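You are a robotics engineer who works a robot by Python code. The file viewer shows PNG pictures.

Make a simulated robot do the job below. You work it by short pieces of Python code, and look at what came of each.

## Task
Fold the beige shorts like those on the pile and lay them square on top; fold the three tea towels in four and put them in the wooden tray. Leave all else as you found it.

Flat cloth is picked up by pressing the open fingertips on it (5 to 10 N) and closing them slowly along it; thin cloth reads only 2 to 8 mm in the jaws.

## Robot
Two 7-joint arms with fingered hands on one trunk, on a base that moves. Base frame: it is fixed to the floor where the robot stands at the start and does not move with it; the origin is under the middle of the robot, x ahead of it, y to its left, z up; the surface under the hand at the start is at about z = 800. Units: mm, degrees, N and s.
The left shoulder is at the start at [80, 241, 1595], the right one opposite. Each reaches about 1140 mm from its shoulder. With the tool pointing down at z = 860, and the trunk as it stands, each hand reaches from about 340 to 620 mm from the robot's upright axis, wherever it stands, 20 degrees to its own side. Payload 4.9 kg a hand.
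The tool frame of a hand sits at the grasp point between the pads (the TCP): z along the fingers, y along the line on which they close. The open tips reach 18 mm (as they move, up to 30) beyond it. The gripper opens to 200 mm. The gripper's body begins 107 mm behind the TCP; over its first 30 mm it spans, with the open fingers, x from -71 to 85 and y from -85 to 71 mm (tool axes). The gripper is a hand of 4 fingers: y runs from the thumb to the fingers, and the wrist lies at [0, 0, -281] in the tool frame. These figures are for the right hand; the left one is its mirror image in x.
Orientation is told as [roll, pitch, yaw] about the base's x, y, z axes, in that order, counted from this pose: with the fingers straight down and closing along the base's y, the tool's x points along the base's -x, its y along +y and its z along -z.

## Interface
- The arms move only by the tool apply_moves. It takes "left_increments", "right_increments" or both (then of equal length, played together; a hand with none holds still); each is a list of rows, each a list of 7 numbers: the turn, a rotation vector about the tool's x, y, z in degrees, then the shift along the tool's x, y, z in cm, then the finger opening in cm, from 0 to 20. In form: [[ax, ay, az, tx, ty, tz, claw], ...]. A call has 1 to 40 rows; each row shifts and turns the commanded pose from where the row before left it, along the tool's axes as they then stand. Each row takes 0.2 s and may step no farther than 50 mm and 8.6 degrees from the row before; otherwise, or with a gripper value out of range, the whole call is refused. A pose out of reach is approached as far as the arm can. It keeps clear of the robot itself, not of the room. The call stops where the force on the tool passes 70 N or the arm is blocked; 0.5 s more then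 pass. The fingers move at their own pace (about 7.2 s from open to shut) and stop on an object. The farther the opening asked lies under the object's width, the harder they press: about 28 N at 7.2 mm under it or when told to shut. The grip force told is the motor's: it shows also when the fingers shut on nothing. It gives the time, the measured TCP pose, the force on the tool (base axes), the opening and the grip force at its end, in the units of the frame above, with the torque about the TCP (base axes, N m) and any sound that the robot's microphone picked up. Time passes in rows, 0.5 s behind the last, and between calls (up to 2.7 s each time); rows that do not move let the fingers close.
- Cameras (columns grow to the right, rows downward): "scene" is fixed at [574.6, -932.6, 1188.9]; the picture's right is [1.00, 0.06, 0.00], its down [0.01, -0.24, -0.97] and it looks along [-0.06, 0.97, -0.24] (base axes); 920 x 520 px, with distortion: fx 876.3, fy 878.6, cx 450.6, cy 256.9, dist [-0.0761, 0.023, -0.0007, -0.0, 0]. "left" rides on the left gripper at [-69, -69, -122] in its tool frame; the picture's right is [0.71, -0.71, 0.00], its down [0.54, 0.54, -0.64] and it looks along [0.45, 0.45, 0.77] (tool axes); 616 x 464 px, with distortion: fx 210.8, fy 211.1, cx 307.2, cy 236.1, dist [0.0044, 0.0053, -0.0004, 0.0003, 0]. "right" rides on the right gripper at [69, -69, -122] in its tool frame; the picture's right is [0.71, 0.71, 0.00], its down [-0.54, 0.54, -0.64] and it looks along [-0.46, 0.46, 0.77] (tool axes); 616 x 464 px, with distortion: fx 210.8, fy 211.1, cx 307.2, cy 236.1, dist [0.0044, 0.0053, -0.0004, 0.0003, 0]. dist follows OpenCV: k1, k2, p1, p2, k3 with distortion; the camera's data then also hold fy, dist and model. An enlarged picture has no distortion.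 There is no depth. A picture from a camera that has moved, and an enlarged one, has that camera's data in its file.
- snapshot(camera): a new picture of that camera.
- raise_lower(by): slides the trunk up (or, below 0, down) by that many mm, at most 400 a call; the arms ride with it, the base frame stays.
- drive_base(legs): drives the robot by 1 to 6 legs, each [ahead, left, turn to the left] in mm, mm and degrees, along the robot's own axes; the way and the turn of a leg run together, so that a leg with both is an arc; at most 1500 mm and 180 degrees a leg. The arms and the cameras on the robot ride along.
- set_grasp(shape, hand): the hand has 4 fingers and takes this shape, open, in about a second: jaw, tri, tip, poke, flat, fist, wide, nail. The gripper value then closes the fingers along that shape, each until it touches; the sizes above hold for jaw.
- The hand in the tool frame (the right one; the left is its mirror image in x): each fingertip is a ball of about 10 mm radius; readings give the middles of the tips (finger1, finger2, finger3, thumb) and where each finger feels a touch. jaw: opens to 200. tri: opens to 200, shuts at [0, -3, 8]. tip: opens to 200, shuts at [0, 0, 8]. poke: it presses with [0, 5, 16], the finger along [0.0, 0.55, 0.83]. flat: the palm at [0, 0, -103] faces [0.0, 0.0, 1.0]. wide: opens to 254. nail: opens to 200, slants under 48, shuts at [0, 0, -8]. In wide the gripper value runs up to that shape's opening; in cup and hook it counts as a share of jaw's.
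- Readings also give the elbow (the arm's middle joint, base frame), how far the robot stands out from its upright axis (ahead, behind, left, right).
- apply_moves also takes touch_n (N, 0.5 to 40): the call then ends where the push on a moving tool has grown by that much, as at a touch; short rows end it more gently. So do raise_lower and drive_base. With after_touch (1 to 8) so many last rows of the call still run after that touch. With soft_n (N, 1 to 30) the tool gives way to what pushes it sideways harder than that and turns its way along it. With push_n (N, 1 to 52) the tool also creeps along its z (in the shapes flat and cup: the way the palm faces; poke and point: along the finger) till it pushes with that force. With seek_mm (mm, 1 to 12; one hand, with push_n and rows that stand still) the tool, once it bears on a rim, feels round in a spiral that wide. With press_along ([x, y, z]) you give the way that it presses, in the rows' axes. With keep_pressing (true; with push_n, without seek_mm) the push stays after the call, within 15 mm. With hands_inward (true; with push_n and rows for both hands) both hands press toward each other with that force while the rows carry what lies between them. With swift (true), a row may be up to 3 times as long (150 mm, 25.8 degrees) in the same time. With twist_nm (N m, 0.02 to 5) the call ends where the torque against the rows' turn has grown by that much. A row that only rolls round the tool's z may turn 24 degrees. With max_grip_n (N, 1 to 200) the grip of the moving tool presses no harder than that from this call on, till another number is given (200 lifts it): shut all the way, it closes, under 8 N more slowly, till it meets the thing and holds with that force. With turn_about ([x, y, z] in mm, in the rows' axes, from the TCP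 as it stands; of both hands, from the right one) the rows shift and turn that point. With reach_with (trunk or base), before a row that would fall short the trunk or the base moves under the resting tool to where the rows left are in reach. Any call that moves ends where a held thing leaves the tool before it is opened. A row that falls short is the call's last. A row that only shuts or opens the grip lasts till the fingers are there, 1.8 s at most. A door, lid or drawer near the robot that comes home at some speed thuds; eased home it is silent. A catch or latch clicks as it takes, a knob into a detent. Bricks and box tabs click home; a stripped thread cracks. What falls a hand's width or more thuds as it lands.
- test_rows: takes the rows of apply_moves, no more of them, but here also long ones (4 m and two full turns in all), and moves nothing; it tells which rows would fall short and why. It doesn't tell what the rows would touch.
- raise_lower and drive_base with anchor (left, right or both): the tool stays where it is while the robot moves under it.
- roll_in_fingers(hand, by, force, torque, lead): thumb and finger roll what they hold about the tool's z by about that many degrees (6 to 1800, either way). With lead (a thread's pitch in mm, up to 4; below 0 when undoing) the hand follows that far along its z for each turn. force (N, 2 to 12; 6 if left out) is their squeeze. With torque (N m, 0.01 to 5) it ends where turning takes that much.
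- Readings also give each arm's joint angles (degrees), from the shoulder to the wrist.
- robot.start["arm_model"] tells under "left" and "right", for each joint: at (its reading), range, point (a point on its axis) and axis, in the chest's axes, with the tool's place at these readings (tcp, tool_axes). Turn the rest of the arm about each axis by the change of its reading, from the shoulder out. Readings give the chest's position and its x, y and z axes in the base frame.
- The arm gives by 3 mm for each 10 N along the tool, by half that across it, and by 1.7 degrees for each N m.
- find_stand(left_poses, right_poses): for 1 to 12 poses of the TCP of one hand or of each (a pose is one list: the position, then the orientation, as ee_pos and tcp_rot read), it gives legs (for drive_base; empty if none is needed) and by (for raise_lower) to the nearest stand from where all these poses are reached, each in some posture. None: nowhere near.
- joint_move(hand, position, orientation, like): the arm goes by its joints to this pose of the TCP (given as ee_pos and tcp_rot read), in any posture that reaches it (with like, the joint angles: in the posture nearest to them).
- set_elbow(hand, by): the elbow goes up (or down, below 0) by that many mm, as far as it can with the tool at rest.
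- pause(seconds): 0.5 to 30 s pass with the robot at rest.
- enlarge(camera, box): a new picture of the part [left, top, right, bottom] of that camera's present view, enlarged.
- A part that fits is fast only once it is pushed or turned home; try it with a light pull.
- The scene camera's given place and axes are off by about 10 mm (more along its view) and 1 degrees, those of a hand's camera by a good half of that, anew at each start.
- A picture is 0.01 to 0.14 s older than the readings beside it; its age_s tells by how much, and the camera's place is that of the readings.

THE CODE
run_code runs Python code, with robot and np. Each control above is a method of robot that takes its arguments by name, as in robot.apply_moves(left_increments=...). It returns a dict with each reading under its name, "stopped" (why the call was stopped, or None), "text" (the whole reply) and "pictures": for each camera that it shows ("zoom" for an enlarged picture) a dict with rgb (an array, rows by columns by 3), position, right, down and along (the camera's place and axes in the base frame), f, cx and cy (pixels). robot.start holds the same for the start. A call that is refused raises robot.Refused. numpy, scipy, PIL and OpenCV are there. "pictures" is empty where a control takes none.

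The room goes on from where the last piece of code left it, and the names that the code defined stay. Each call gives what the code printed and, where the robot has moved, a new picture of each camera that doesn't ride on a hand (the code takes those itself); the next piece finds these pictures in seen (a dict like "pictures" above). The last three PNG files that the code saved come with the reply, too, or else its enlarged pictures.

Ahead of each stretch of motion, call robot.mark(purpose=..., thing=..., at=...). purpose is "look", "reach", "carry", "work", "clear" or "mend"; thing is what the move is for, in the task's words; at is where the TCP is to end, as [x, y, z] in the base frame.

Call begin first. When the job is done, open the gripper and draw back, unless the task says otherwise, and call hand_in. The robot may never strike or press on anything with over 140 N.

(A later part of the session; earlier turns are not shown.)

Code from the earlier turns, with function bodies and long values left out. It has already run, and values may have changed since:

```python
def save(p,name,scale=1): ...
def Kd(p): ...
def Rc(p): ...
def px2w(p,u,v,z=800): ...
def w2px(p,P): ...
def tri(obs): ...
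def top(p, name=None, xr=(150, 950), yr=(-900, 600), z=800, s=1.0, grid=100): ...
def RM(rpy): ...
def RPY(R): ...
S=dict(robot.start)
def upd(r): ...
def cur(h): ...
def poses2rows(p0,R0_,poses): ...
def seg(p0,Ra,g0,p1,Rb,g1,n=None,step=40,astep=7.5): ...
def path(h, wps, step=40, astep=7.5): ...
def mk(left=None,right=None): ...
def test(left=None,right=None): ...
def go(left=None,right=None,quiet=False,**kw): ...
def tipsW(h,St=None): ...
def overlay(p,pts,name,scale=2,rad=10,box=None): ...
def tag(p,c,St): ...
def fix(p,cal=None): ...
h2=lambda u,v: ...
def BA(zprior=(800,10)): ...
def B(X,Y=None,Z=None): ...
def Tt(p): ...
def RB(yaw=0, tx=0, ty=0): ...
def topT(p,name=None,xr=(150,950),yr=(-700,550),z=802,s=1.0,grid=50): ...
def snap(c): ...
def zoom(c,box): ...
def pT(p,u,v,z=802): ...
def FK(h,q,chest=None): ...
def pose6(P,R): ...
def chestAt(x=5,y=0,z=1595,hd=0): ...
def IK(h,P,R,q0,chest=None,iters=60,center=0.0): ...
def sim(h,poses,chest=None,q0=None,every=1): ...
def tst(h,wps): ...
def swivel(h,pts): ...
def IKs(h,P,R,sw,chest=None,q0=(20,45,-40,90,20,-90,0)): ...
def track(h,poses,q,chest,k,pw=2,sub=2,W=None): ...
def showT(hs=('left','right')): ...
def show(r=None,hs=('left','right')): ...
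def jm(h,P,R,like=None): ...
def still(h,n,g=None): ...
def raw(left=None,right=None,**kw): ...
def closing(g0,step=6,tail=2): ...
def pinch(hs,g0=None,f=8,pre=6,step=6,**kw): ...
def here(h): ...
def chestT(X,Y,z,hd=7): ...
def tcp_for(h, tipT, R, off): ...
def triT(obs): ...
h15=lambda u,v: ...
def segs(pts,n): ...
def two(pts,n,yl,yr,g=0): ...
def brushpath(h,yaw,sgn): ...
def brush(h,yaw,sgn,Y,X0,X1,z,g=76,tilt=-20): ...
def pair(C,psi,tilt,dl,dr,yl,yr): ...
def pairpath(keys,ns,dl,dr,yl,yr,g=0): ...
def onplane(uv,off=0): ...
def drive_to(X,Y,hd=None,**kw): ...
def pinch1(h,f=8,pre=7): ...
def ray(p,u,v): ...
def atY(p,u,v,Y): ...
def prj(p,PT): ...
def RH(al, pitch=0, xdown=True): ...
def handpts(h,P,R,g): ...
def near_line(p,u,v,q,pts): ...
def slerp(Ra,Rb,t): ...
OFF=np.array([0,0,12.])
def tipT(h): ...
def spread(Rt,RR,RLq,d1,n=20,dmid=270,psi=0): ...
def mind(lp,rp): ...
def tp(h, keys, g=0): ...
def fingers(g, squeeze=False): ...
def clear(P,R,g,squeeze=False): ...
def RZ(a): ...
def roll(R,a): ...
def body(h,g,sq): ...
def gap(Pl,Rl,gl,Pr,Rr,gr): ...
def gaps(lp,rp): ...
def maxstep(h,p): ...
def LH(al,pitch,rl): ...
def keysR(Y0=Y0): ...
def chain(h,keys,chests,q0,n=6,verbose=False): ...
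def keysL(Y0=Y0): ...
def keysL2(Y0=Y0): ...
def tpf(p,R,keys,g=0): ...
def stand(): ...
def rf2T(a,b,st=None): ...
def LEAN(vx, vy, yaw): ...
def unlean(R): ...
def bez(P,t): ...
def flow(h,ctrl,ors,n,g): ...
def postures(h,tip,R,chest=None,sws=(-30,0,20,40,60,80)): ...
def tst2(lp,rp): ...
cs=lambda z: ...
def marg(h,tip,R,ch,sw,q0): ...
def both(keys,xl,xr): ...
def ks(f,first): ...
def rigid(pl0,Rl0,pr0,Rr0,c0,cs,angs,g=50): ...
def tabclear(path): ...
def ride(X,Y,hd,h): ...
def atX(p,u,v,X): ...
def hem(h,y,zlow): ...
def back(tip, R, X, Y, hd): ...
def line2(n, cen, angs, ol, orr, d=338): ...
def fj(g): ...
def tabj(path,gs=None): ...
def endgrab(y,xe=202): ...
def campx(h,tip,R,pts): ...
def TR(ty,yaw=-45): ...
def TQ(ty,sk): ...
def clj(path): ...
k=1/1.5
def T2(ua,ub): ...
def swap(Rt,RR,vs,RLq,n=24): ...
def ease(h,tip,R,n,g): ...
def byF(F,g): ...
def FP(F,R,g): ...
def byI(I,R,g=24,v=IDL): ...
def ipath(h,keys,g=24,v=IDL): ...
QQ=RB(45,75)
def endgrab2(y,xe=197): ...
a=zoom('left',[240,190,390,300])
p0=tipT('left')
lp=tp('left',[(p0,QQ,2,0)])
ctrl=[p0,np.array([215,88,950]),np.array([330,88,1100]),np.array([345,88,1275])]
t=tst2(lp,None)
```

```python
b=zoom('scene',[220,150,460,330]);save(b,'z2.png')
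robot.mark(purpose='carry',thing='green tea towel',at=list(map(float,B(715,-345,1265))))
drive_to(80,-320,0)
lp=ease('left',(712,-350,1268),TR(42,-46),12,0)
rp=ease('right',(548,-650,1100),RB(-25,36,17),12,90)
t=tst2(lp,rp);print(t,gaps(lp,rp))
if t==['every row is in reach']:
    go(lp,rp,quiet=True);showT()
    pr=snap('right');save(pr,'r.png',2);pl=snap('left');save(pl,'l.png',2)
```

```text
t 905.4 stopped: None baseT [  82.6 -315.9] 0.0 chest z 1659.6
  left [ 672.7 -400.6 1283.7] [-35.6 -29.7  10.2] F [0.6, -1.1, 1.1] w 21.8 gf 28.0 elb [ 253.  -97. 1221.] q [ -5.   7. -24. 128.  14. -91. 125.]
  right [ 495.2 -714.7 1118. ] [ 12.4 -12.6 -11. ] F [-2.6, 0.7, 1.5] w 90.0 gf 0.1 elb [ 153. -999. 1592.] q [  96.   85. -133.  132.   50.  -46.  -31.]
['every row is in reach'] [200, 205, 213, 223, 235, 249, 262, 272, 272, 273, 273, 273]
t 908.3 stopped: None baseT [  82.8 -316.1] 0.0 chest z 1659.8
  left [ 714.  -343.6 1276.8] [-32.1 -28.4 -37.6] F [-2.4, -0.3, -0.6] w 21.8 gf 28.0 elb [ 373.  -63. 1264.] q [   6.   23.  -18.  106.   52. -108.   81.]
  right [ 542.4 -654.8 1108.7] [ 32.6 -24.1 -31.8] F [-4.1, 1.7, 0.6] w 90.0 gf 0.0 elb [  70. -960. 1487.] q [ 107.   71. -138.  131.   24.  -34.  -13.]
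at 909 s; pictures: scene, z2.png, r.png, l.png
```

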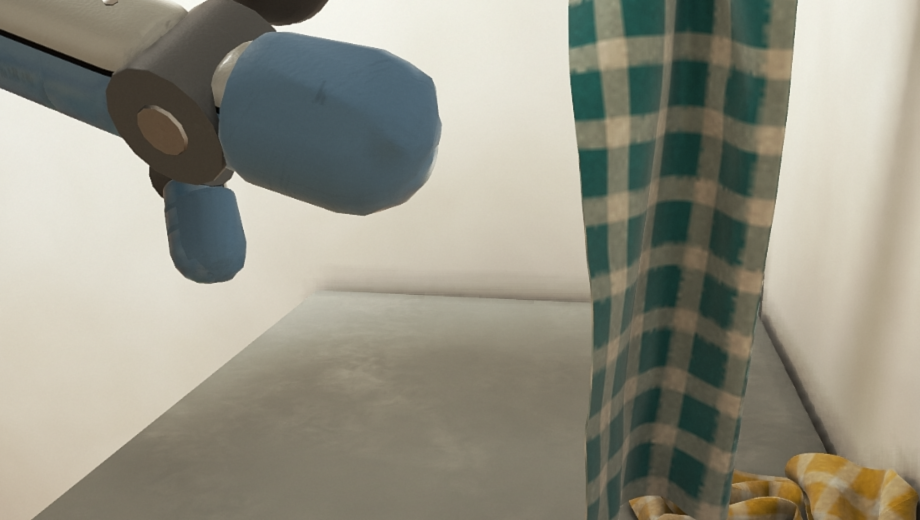

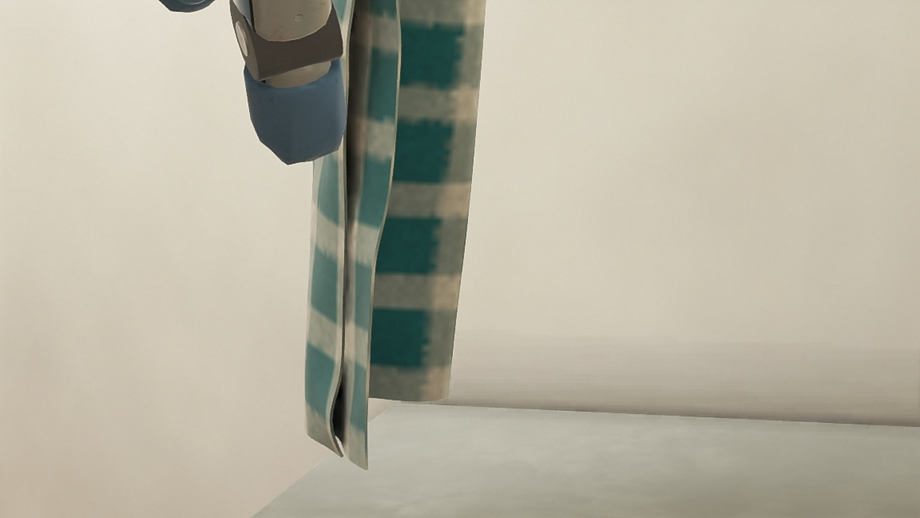

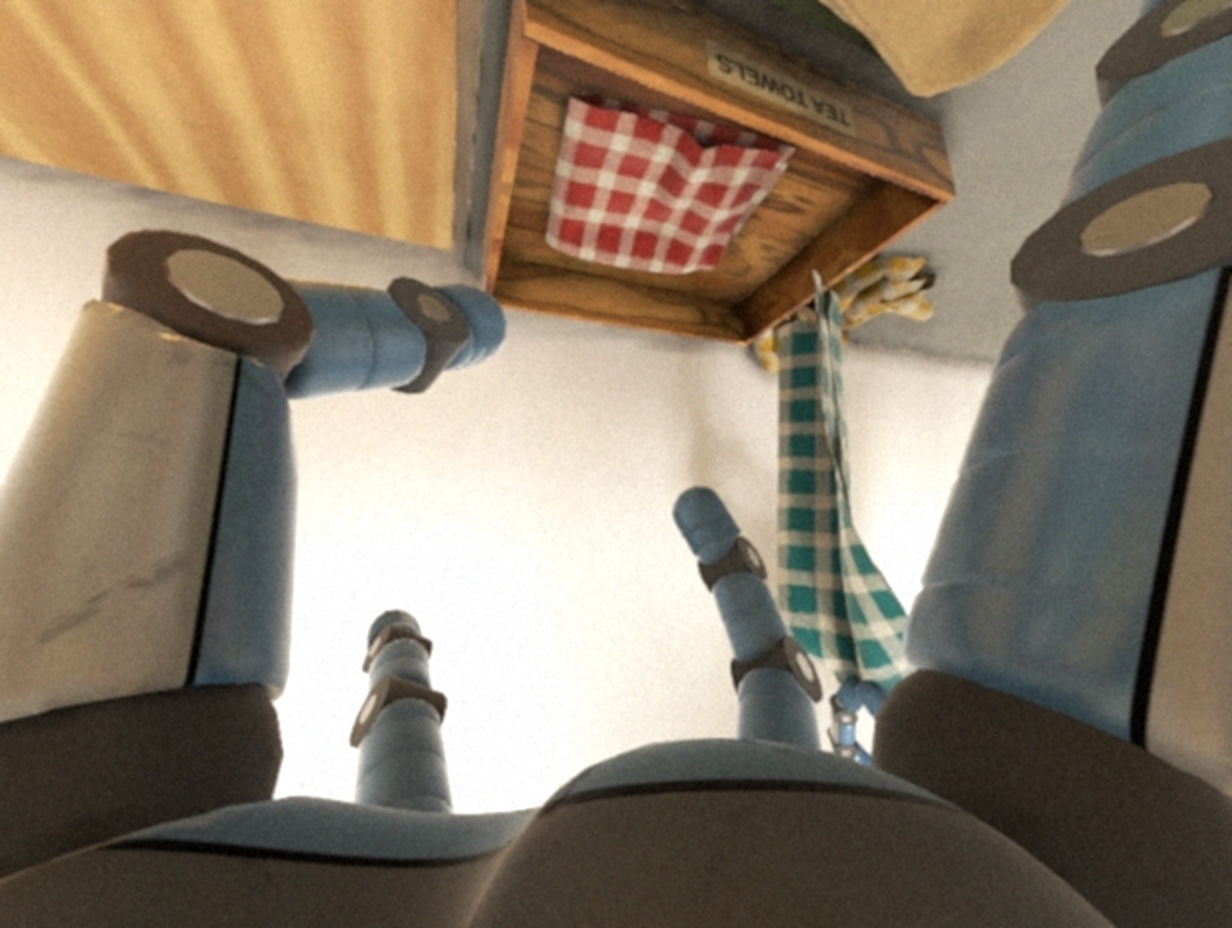

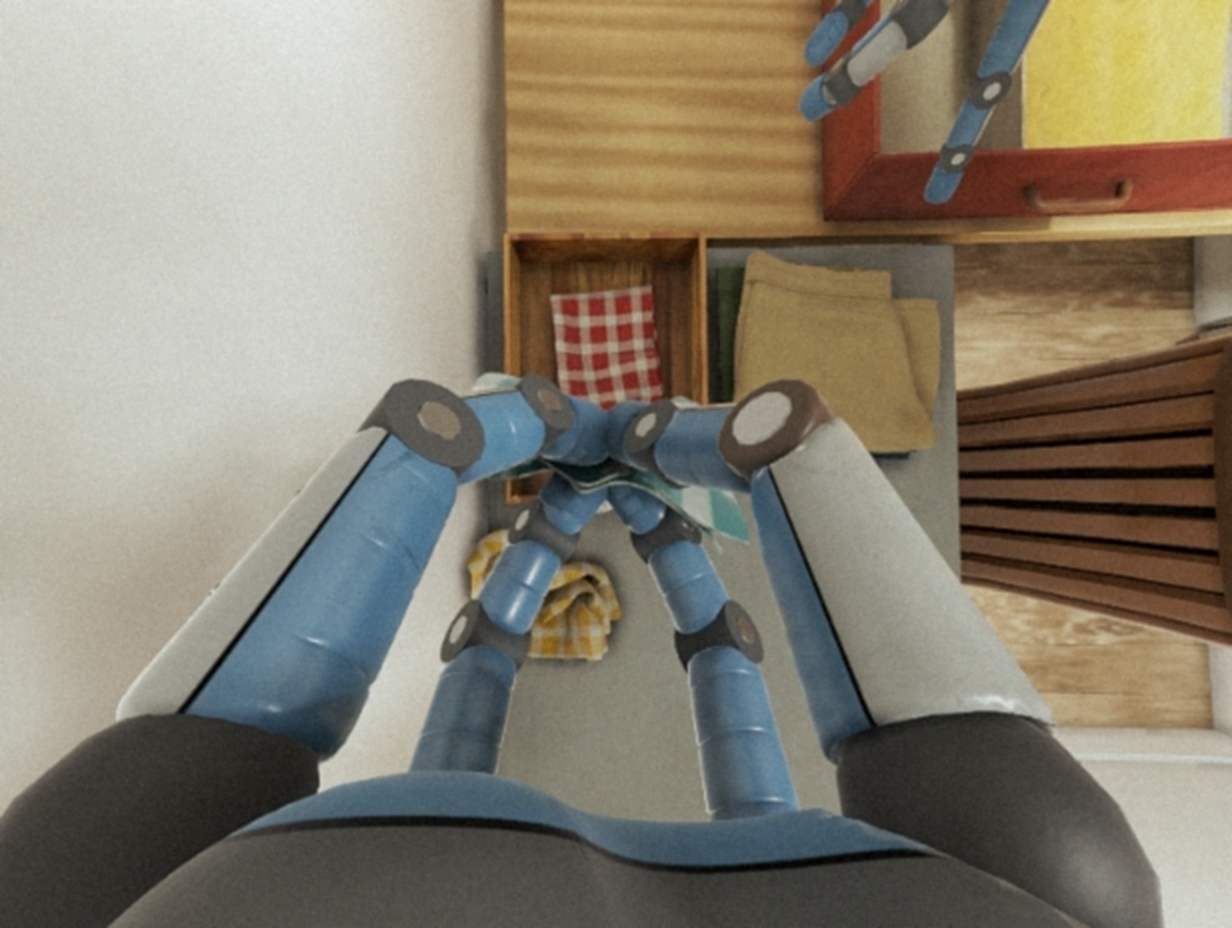

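```python
upd(robot.pause(seconds=2))
a=zoom('right',[350,110,470,200]);save(a,'z1.png',1.5)
a2=zoom('right',[255,30,415,150]);save(a2,'z3.png',1.5)
b=zoom('scene',[500,300,891,520]);save(b,'z2.png')
pl=snap('left')
print([pT(pl,u/2,v/2,822).round() for u,v in [(552,295),(653,287),(662,400),(560,400)]])
```

```text
[array([ 800., -613.,  822.]), array([ 652., -624.,  822.]), array([ 641., -458.,  822.]), array([ 789., -459.,  822.])]
at 914 s; pictures: scene, z1.png, z3.png, z2.png
```

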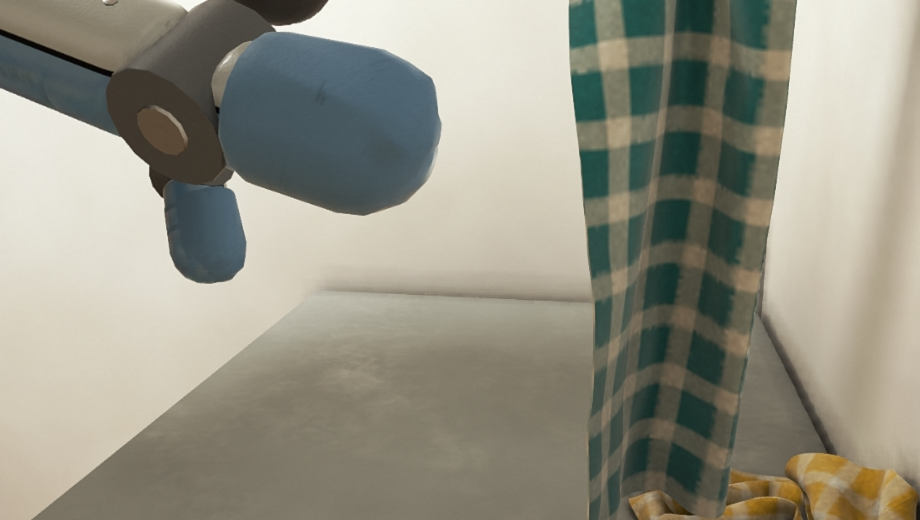

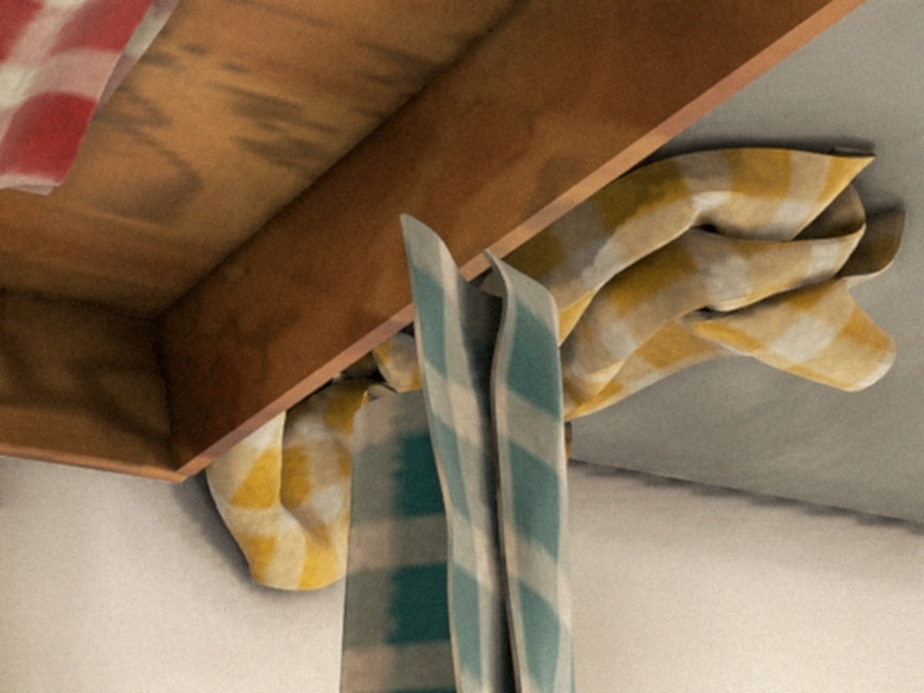

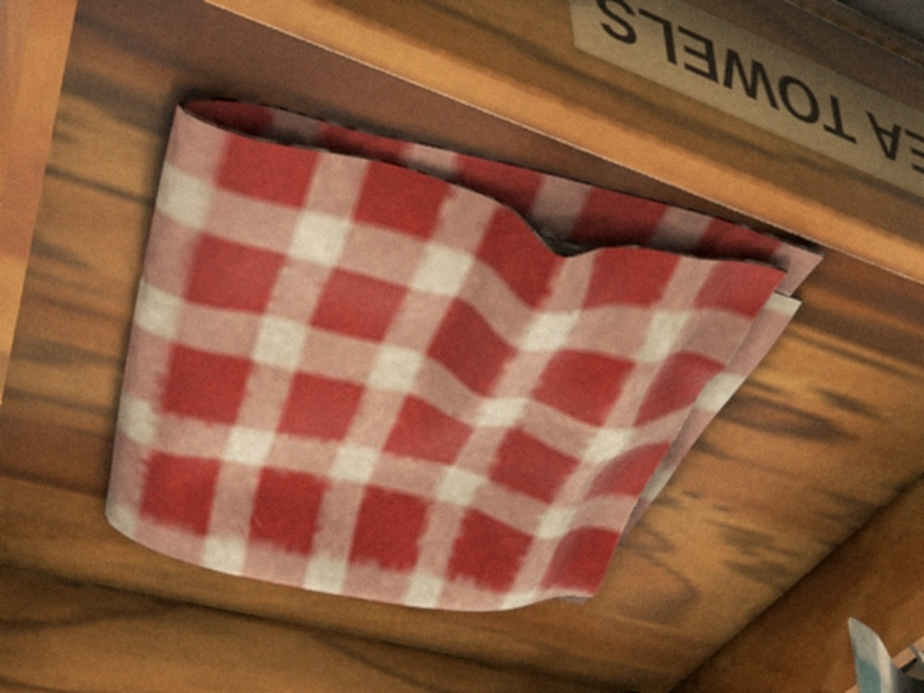

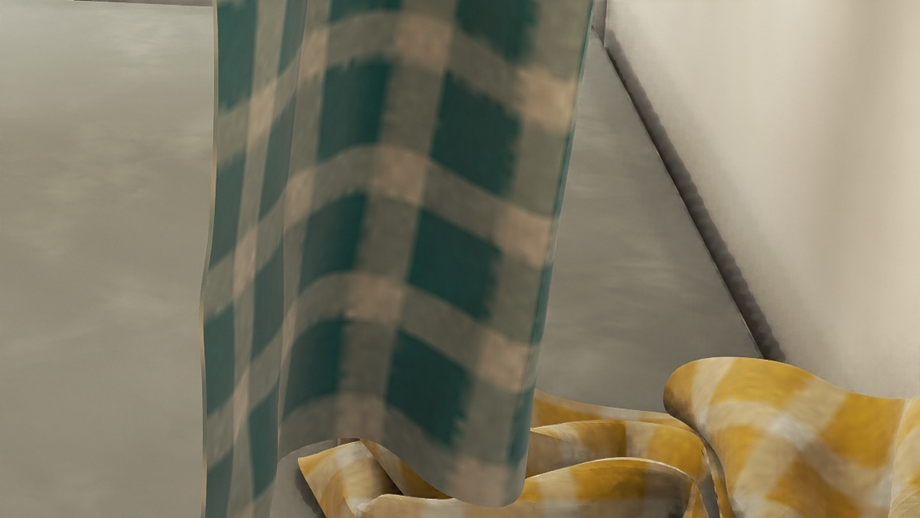

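```python
print(tipT('left'))
print('fold corner',triT([(a,358*k,405*k),(b,518,500)]))
for X in (660,670,680,690): 
    p=atX(a,402*k,213*k,X);print(p.round(),np.round(prj(b,p)),atX(a,487*k,250*k,X).round())
print([atY(b,350,437,Y).round() for Y in (-350,-335,-320)])
for nm,uv,z in [('fold near',(180,105),818),('fold far',(108,515),818),('free near top',(785,270),822),('free near bot',(822,255),812),('free far',(595,595),820),('ridge',(565,255),840)]:
    print(nm,pT(a2,uv[0]*k,uv[1]*k,z).round())
print([pT(a,u*k,v*k,870).round() for u,v in [(180,472),(500,250),(840,10)]])
```

```text
[ 713.7 -351.6 1267.7]
fold corner (array([ 756., -323.,  897.]), array([2.3, 2.3]))
[ 660. -406.  912.] [146. 599.] [ 660. -382.  916.]
[ 670. -394.  902.] [190. 610.] [ 670. -369.  907.]
[ 680. -382.  893.] [230. 620.] [ 680. -356.  898.]
[ 690. -370.  884.] [270. 629.] [ 690. -343.  889.]
[array([ 709., -350.,  929.]), array([ 710., -335.,  921.]), array([ 711., -320.,  913.])]
fold near [ 651. -622.  818.]
fold far [ 798. -607.  818.]
free near top [ 634. -442.  822.]
free near bot [ 634. -427.  812.]
free far [ 780. -407.  820.]
ridge [ 638. -518.  840.]
[array([ 848., -314.,  870.]), array([ 709., -311.,  870.]), array([ 613., -311.,  870.])]
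at 914 s; pictures: none, as the robot has not moved
```

```python
lp=tp('left',[((714,-262,1262),TR(42,-56),7,0),((714,-260,1218),TR(42,-56),3,0),((714,-400,1168),TR(40,-48),8,0),((714,-520,1095),TR(36,-44),7,0)])
t=tst2(lp,None);print(t,min(gap(*p,*cur('right'),90) for p in lp))
if t==['every row is in reach']:
    robot.mark(purpose='work',thing='green tea towel',at=list(map(float,B(714,-520,1095))))
    go(lp,None,quiet=True);showT(['left'])
    a=zoom('right',[235,20,495,215]);save(a,'z1.png',1.5);pl=snap('left');save(pl,'l.png',2)
```

```text
['every row is in reach'] 119
t 919.4 stopped: None baseT [  82.9 -316. ] 0.0 chest z 1660.0
  left [ 714.5 -513.7 1104.5] [-27.5 -24.4 -38.1] F [-0.9, -1.6, -1.8] w 21.8 gf 28.0 elb [ 369. -120. 1264.] q [ -8.  23. -26.  84.  40. -83.  83.]
at 920 s; pictures: scene, z1.png, l.png
```

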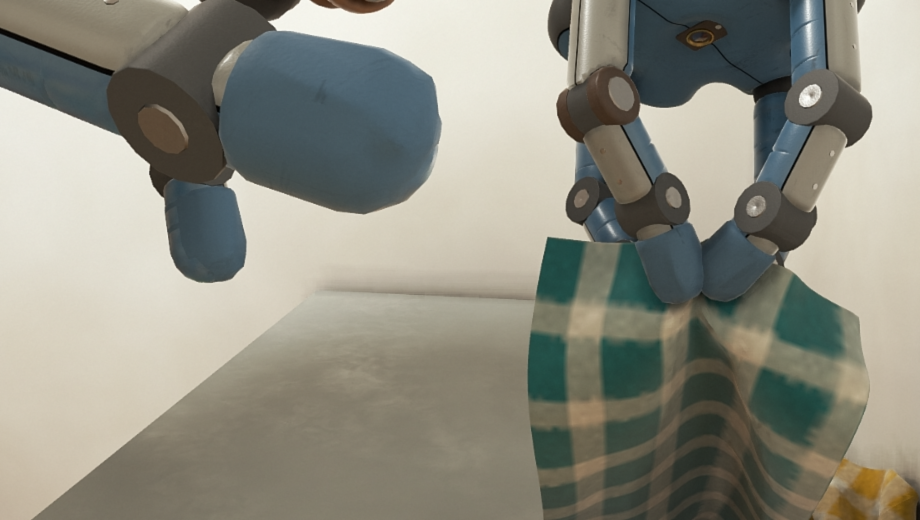

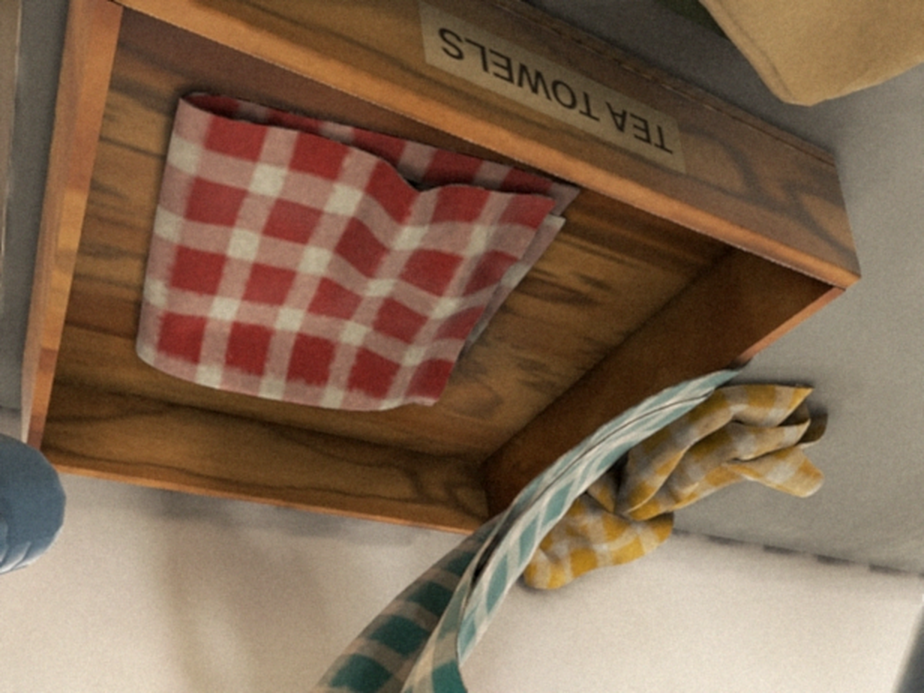

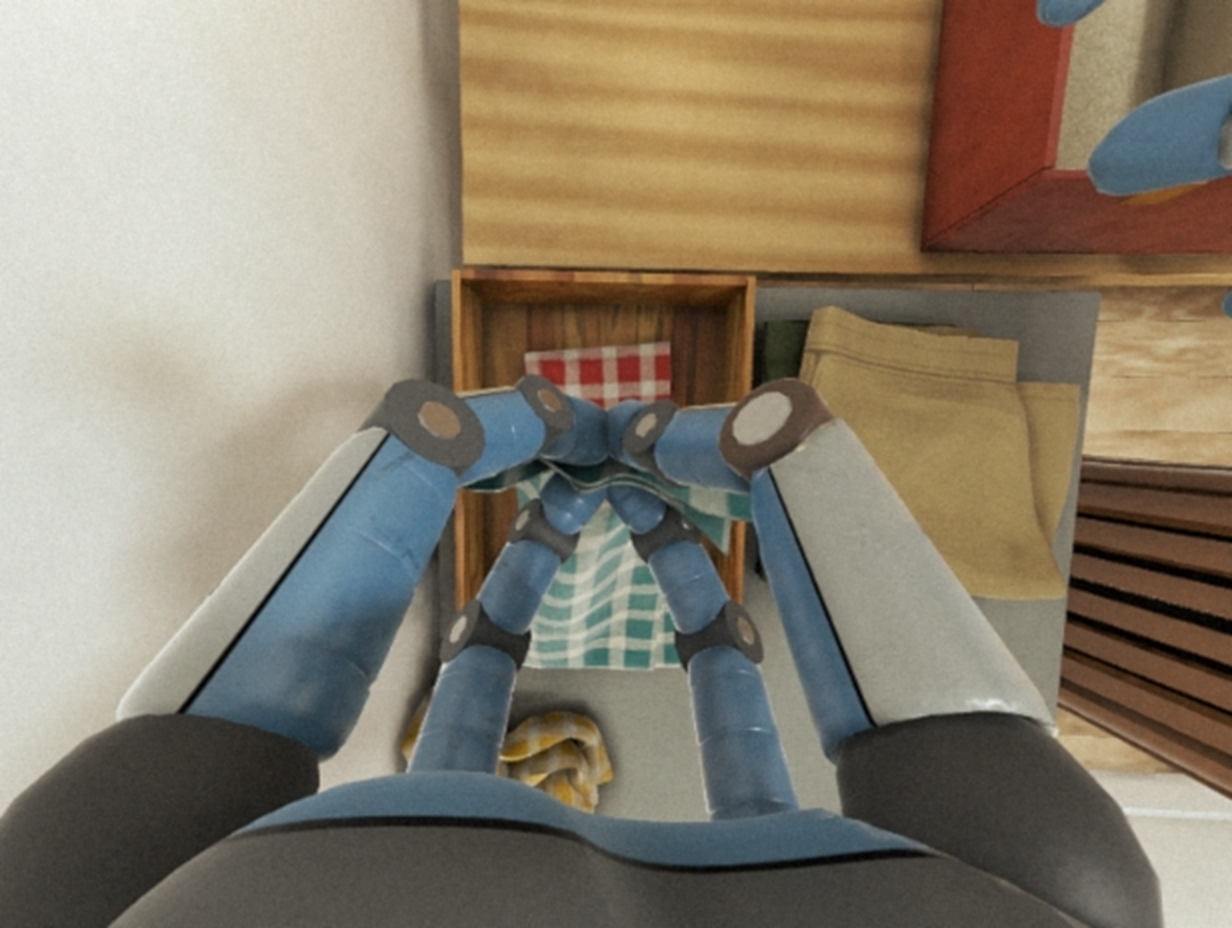

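```python
lp=tp('left',[((716,-585,1040),TR(33,-42),5,0),((722,-660,1006),TR(28,-40),6,0)])
t=tst2(lp,None);print(t,min(gap(*p,*cur('right'),90) for p in lp))
if t==['every row is in reach']:
    go(lp,None,quiet=True);showT(['left'])
    a=zoom('right',[235,20,495,215]);save(a,'z1.png',1.5);pl=snap('left');save(pl,'l.png',2)
```

```text
['every row is in reach'] 68
t 922.4 stopped: None baseT [  82.9 -316. ] 0.0 chest z 1660.0
  left [ 722.6 -654.1 1017. ] [-22.4 -17.4 -36.2] F [-0.9, 1.0, 0.5] w 21.8 gf 28.1 elb [ 431. -228. 1336.] q [-27.  39. -27.  50.  37. -66.  92.]
at 923 s; pictures: scene, z1.png, l.png
```

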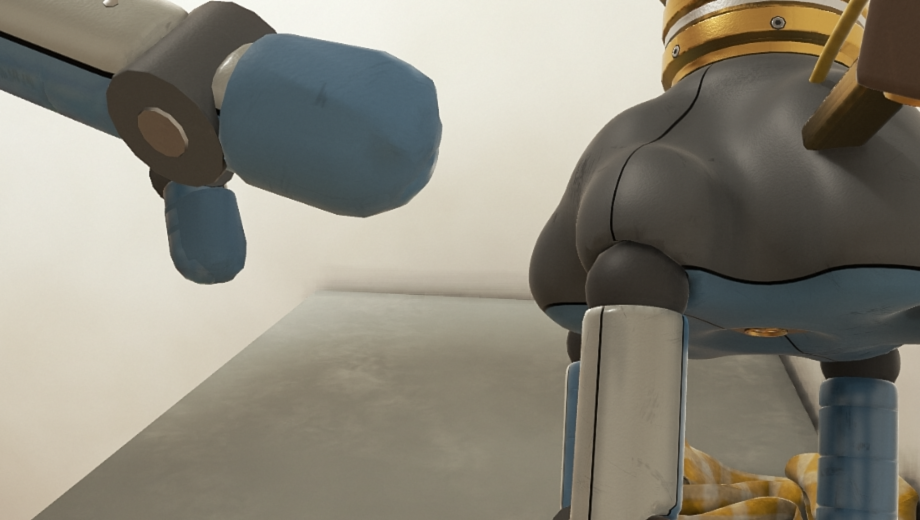

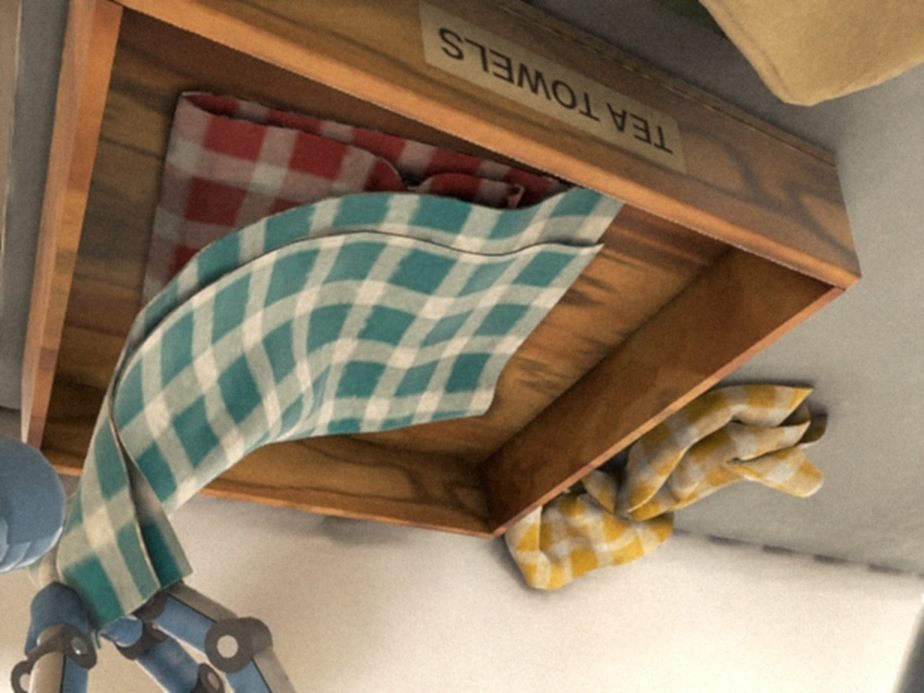

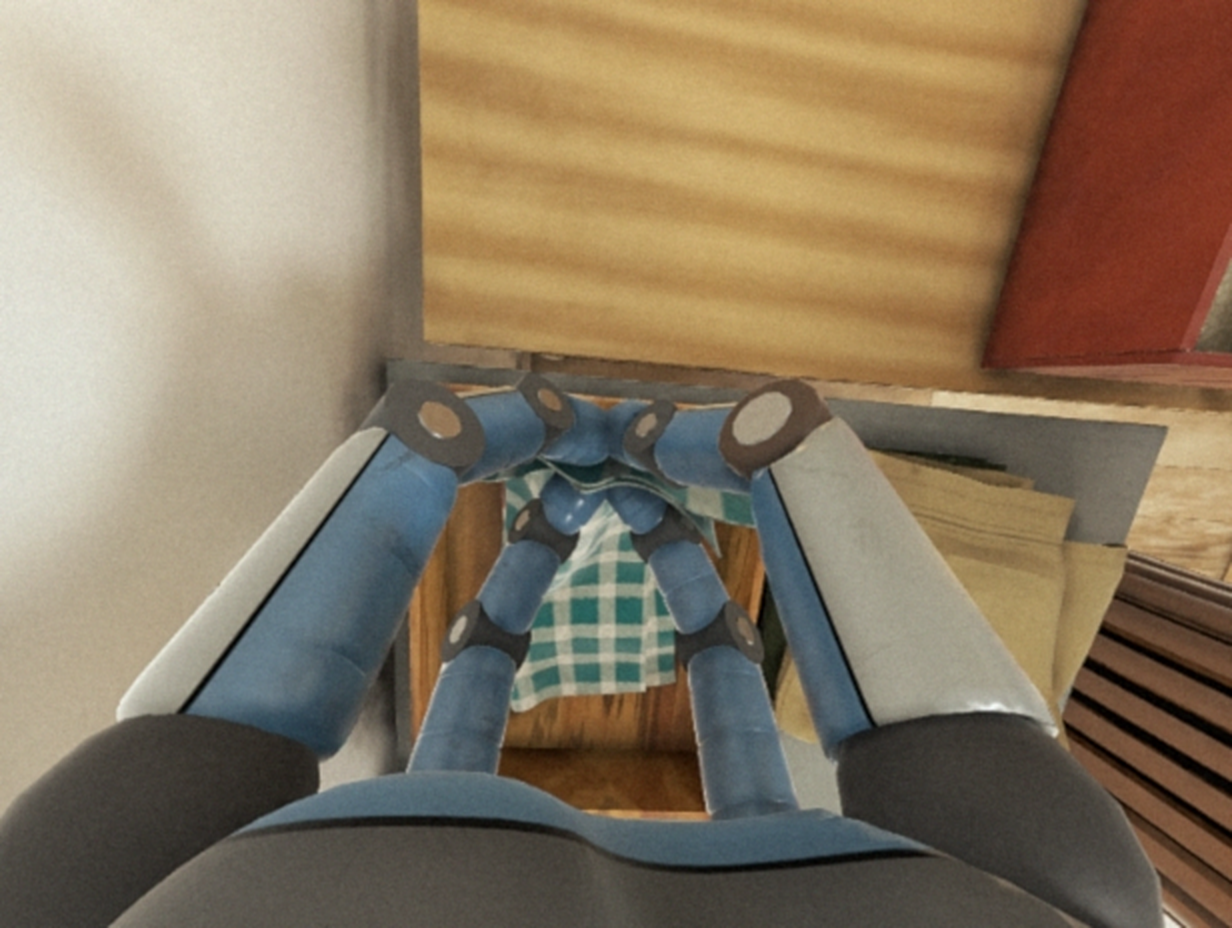

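```python
a2=zoom('right',[320,50,430,132]);save(a2,'z1.png',1.5)
c=zoom('left',[240,250,370,380]);save(c,'z2.png',1.5)
print('end near lower',pT(a,622*k,205*k,812).round(),'end near upper',pT(a,603*k,246*k,815).round(),'end far',pT(a,487*k,413*k,818).round())
print([pT(pl,u/2,v/2,815).round() for u,v in [(513,711),(560,697),(645,692),(676,685)]])
print(triT([(a,603*k,246*k),(pl,645/2,692/2)]),triT([(a,487*k,413*k),(pl,513/2,711/2)]))
```

```text
end near lower [ 633. -399.  812.] end near upper [ 652. -392.  815.] end far [ 783. -363.  818.]
[array([ 782., -368.,  815.]), array([ 738., -386.,  815.]), array([ 657., -395.,  815.]), array([ 627., -404.,  815.])]
(array([ 655., -389.,  810.]), array([1.5, 1.5])) (array([ 781., -368.,  818.]), array([2.8, 2.8]))
at 923 s; pictures: z1.png, z2.png
```

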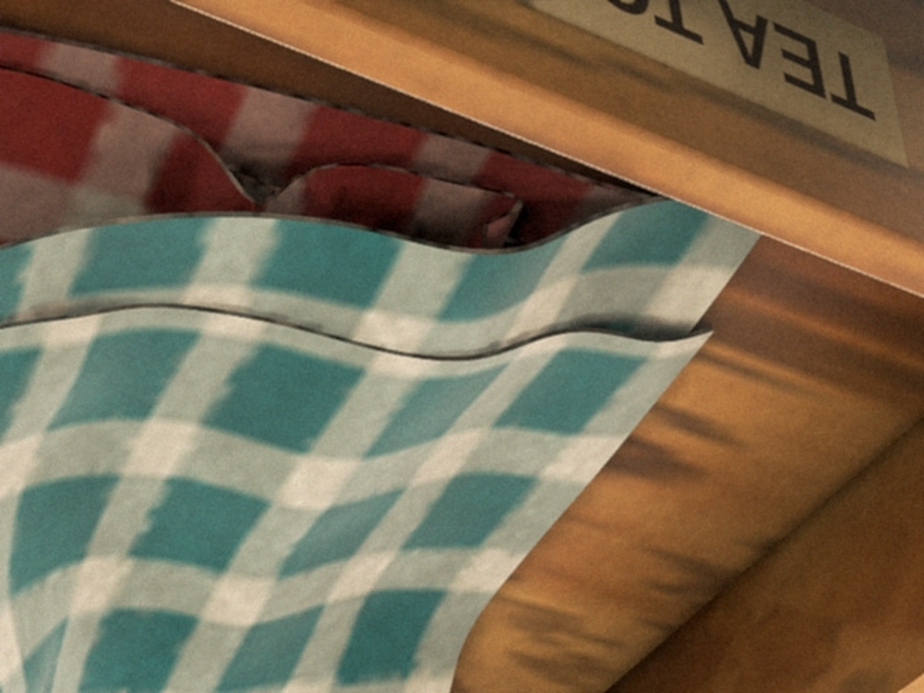

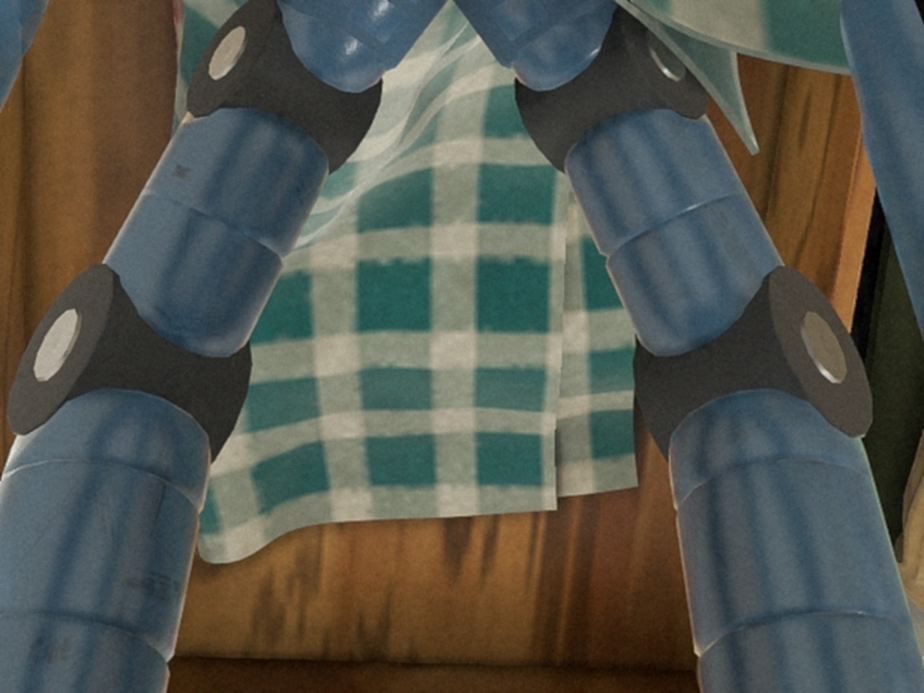

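```python
lp=tp('left',[((718,-560,1062),TR(33,-41),6,0),((715,-455,1146),TR(38,-42),7,0)])
t=tst2(lp,None);print(t)
if t==['every row is in reach']:
    robot.mark(purpose='mend',thing='edge of the red tea towel under the green one',at=list(map(float,B(715,-455,1146))))
    go(lp,None,quiet=True);showT(['left'])
    a=zoom('right',[255,30,435,165]);save(a,'z1.png',1.5);pl=snap('left');save(pl,'l.png',2)
```

```text
['every row is in reach']
t 925.9 stopped: None baseT [  82.8 -316.1] 0.0 chest z 1659.3
  left [ 714.9 -447.7 1155.9] [-30.1 -24.5 -35.5] F [-0.2, -2.8, -0.7] w 21.8 gf 28.1 elb [ 356.  -97. 1255.] q [ -3.  21. -22.  94.  42. -93.  82.]
at 926 s; pictures: scene, z1.png, l.png
```

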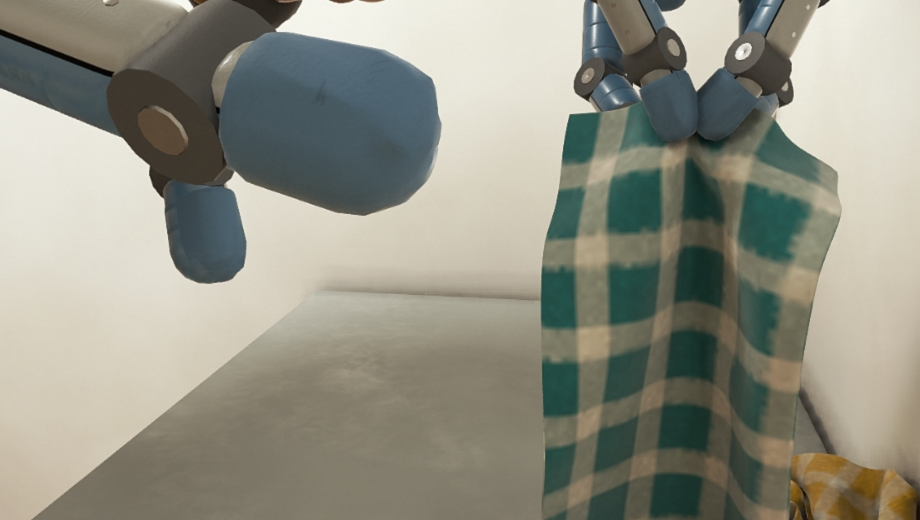

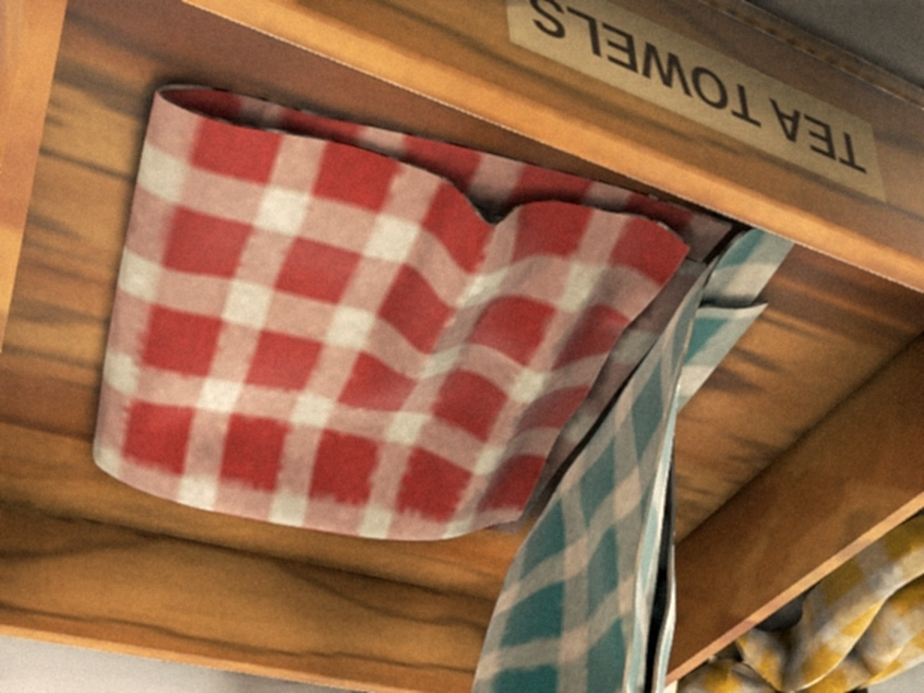

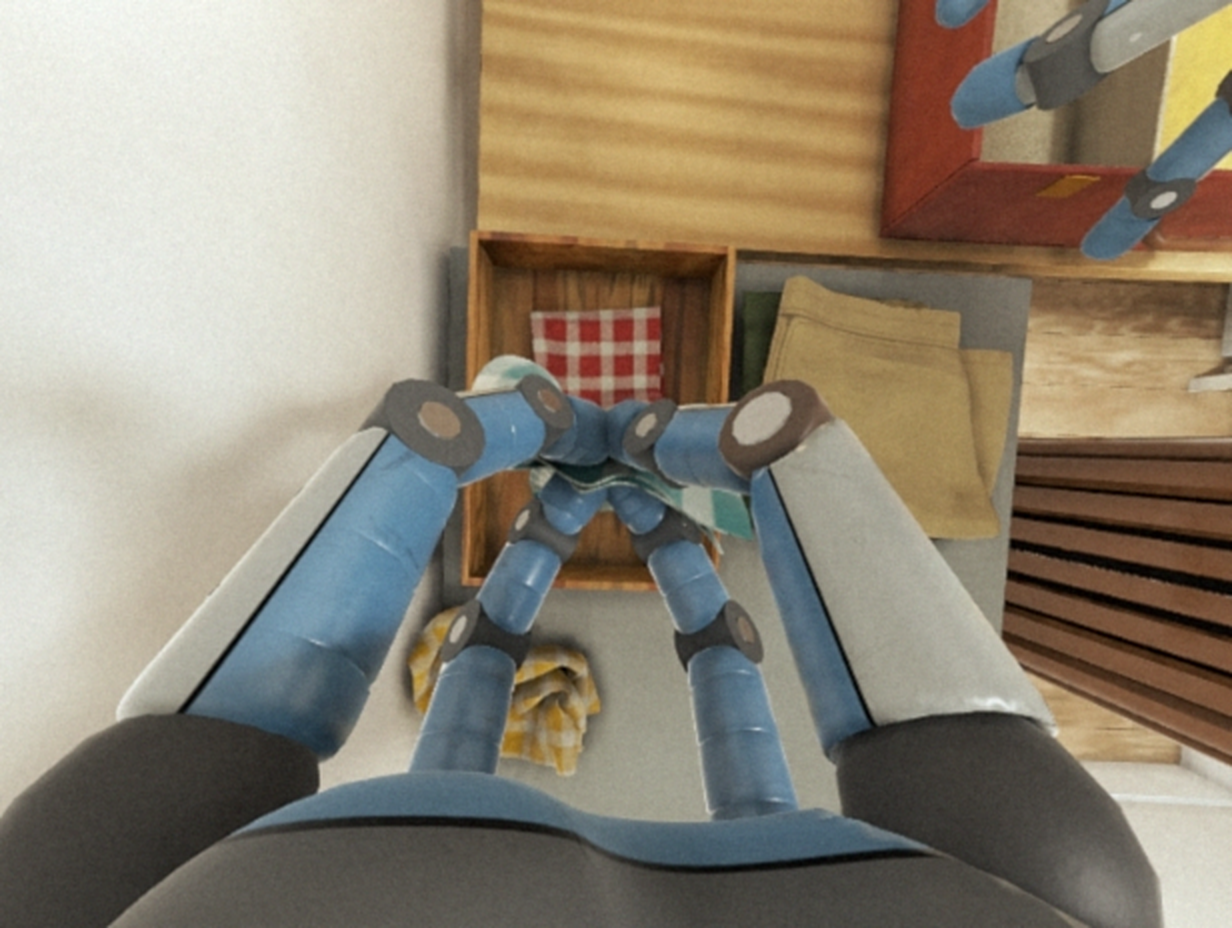

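```python
print('end',pT(a,768*k,305*k,812).round(),'red top corner',pT(a,690*k,245*k,828).round())
for y in (-409,-416):
  for l in (20,30,40,50,60):
    R=TR(l,-38);P=B(708,y,850)-R@OFF
    print(y,l,[clj([(P,R,g)])['left'] for g in (0,24)],round(Tt(P+fj(24)@R.T)[:,2].min()))
```

```text
end [ 654. -389.  812.] red top corner [ 632. -448.  828.]
-409 20 [22, 14] 848
-409 30 [13, 6] 845
-409 40 [0, -5] 842
-409 50 [-6, -9] 839
-409 60 [-12, -12] 831
-416 20 [28, 20] 848
-416 30 [19, 13] 845
-416 40 [7, 2] 842
-416 50 [-6, -8] 839
-416 60 [-12, -12] 831
at 926 s; pictures: none, as the robot has not moved
```

```python
lp=tp('left',[((717,-505,1110),TR(35,-40),4,0),((722,-565,1054),TR(30,-39),4,0),((726,-615,1008),TR(26,-38),4,0)])
t=tst2(lp,None);print(t)
if t==['every row is in reach']:
    robot.mark(purpose='work',thing='green tea towel',at=list(map(float,B(726,-615,1008))))
    go(lp,None,quiet=True);showT(['left'])
    a=zoom('right',[245,30,445,180]);save(a,'z1.png',1.5);pl=snap('left');save(pl,'l.png',2)
```

```text
['every row is in reach']
t 929.7 stopped: None baseT [  82.9 -316. ] 0.0 chest z 1659.7
  left [ 726.2 -609.2 1018. ] [-20.8 -15.5 -35.1] F [-1.5, -0.4, 0.2] w 21.8 gf 28.2 elb [ 424. -200. 1318.] q [-22.  36. -28.  57.  35. -71.  94.]
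at 930 s; pictures: scene, z1.png, l.png
```

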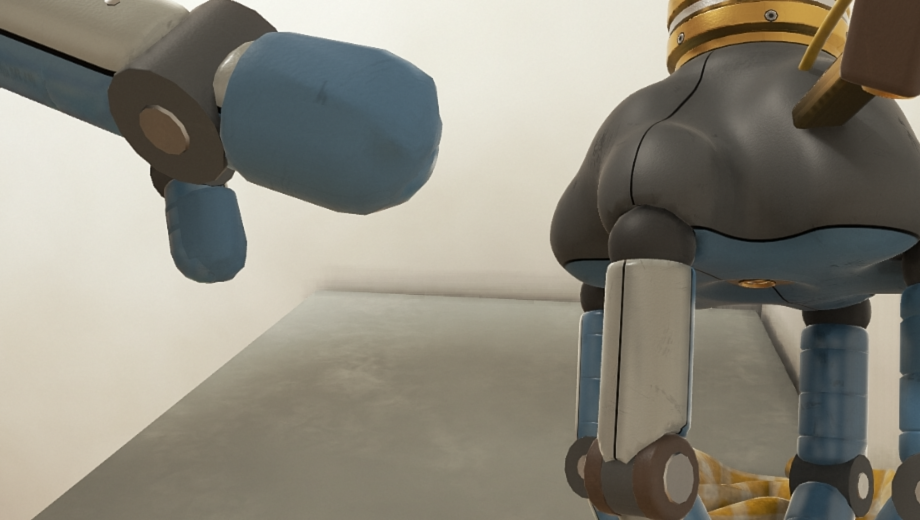

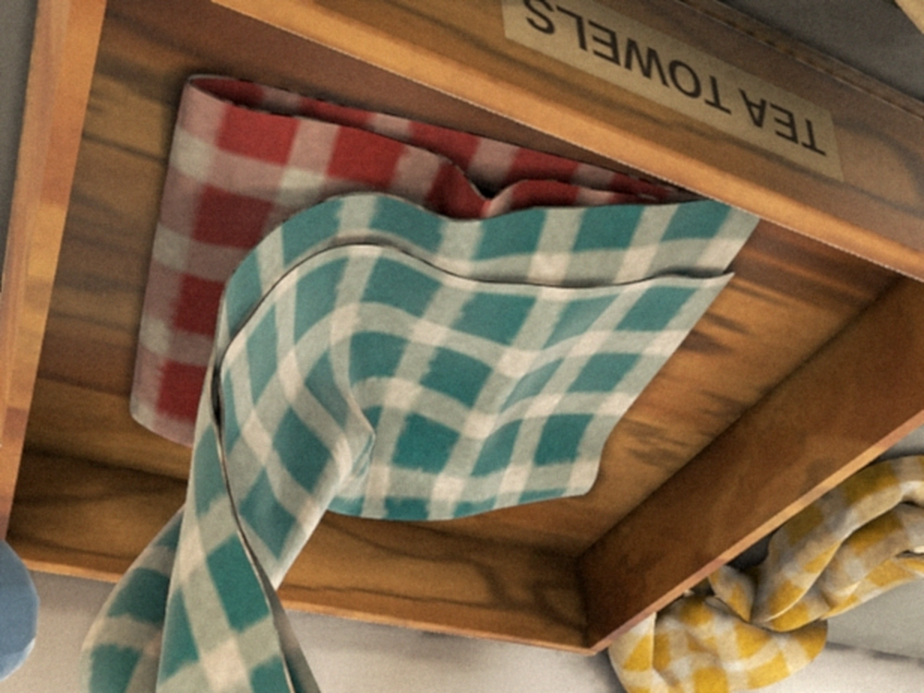

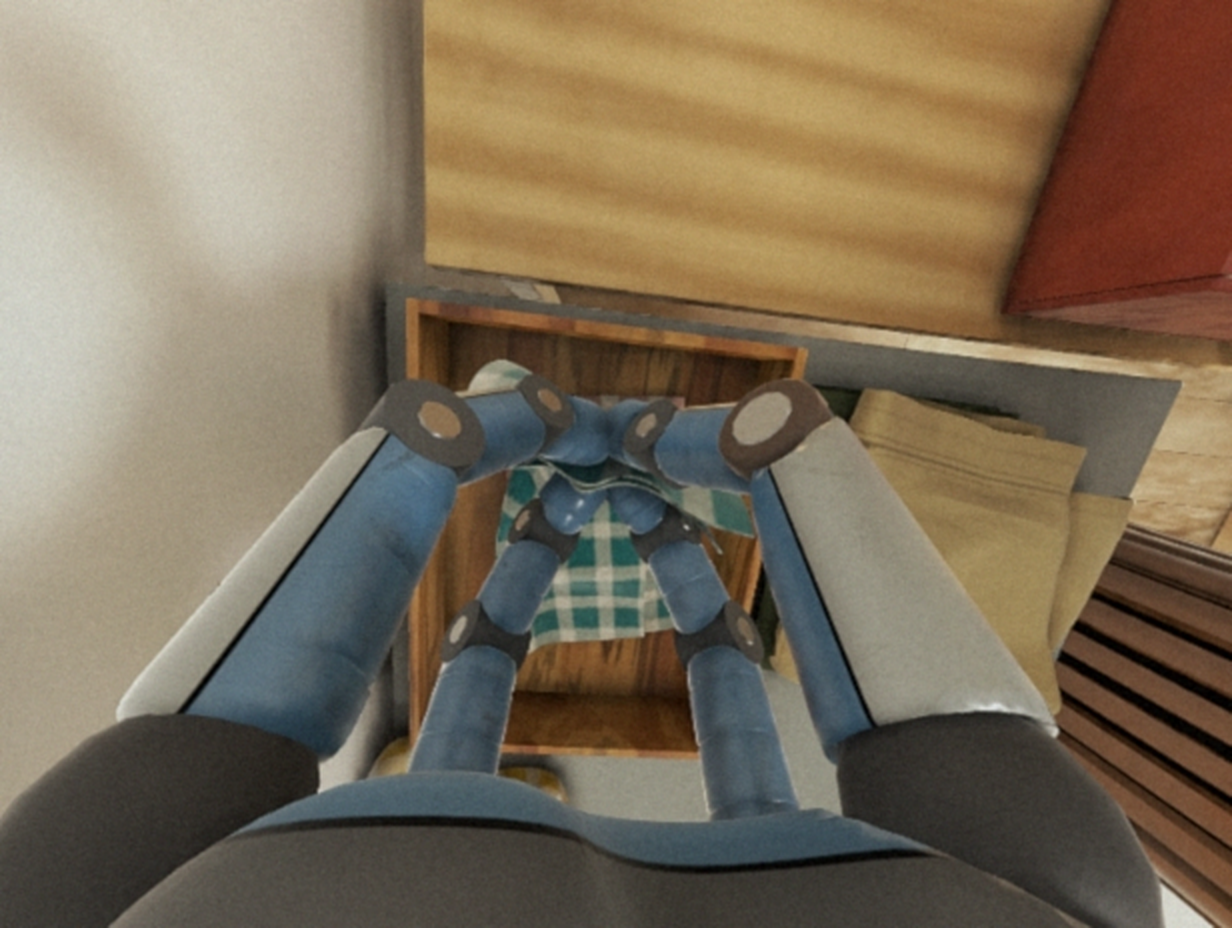

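```python
KK=[(728,-592,990,26),(728,-535,973,28),(724,-484,942,31),(718,-452,910,32),(714,-438,886,30)]
lp=tp('left',[((x,y,z),TR(l,-38),3,0) for x,y,z,l in KK])
t=tst2(lp,None);print(t,clj(lp))
if t==['every row is in reach']:
    go(lp,None,quiet=True);showT(['left'])
    a=zoom('right',[245,30,445,180]);save(a,'z1.png',1.5);pl=snap('left');save(pl,'l.png',2)
```

```text
['every row is in reach'] {'near': 77, 'far': 90, 'right': 129, 'left': 55, 'pile': 113, 'back': 78, 'lwall': 783}
t 933.3 stopped: None baseT [  82.9 -316. ] 0.0 chest z 1659.7
  left [ 714.  -432.   895.9] [-24.8 -18.1 -34.1] F [-0.2, 0.1, -0.4] w 21.8 gf 28.2 elb [ 356. -109. 1256.] q [ -6.  21. -25.  60.  38. -67.  71.]
at 934 s; pictures: scene, z1.png, l.png
```

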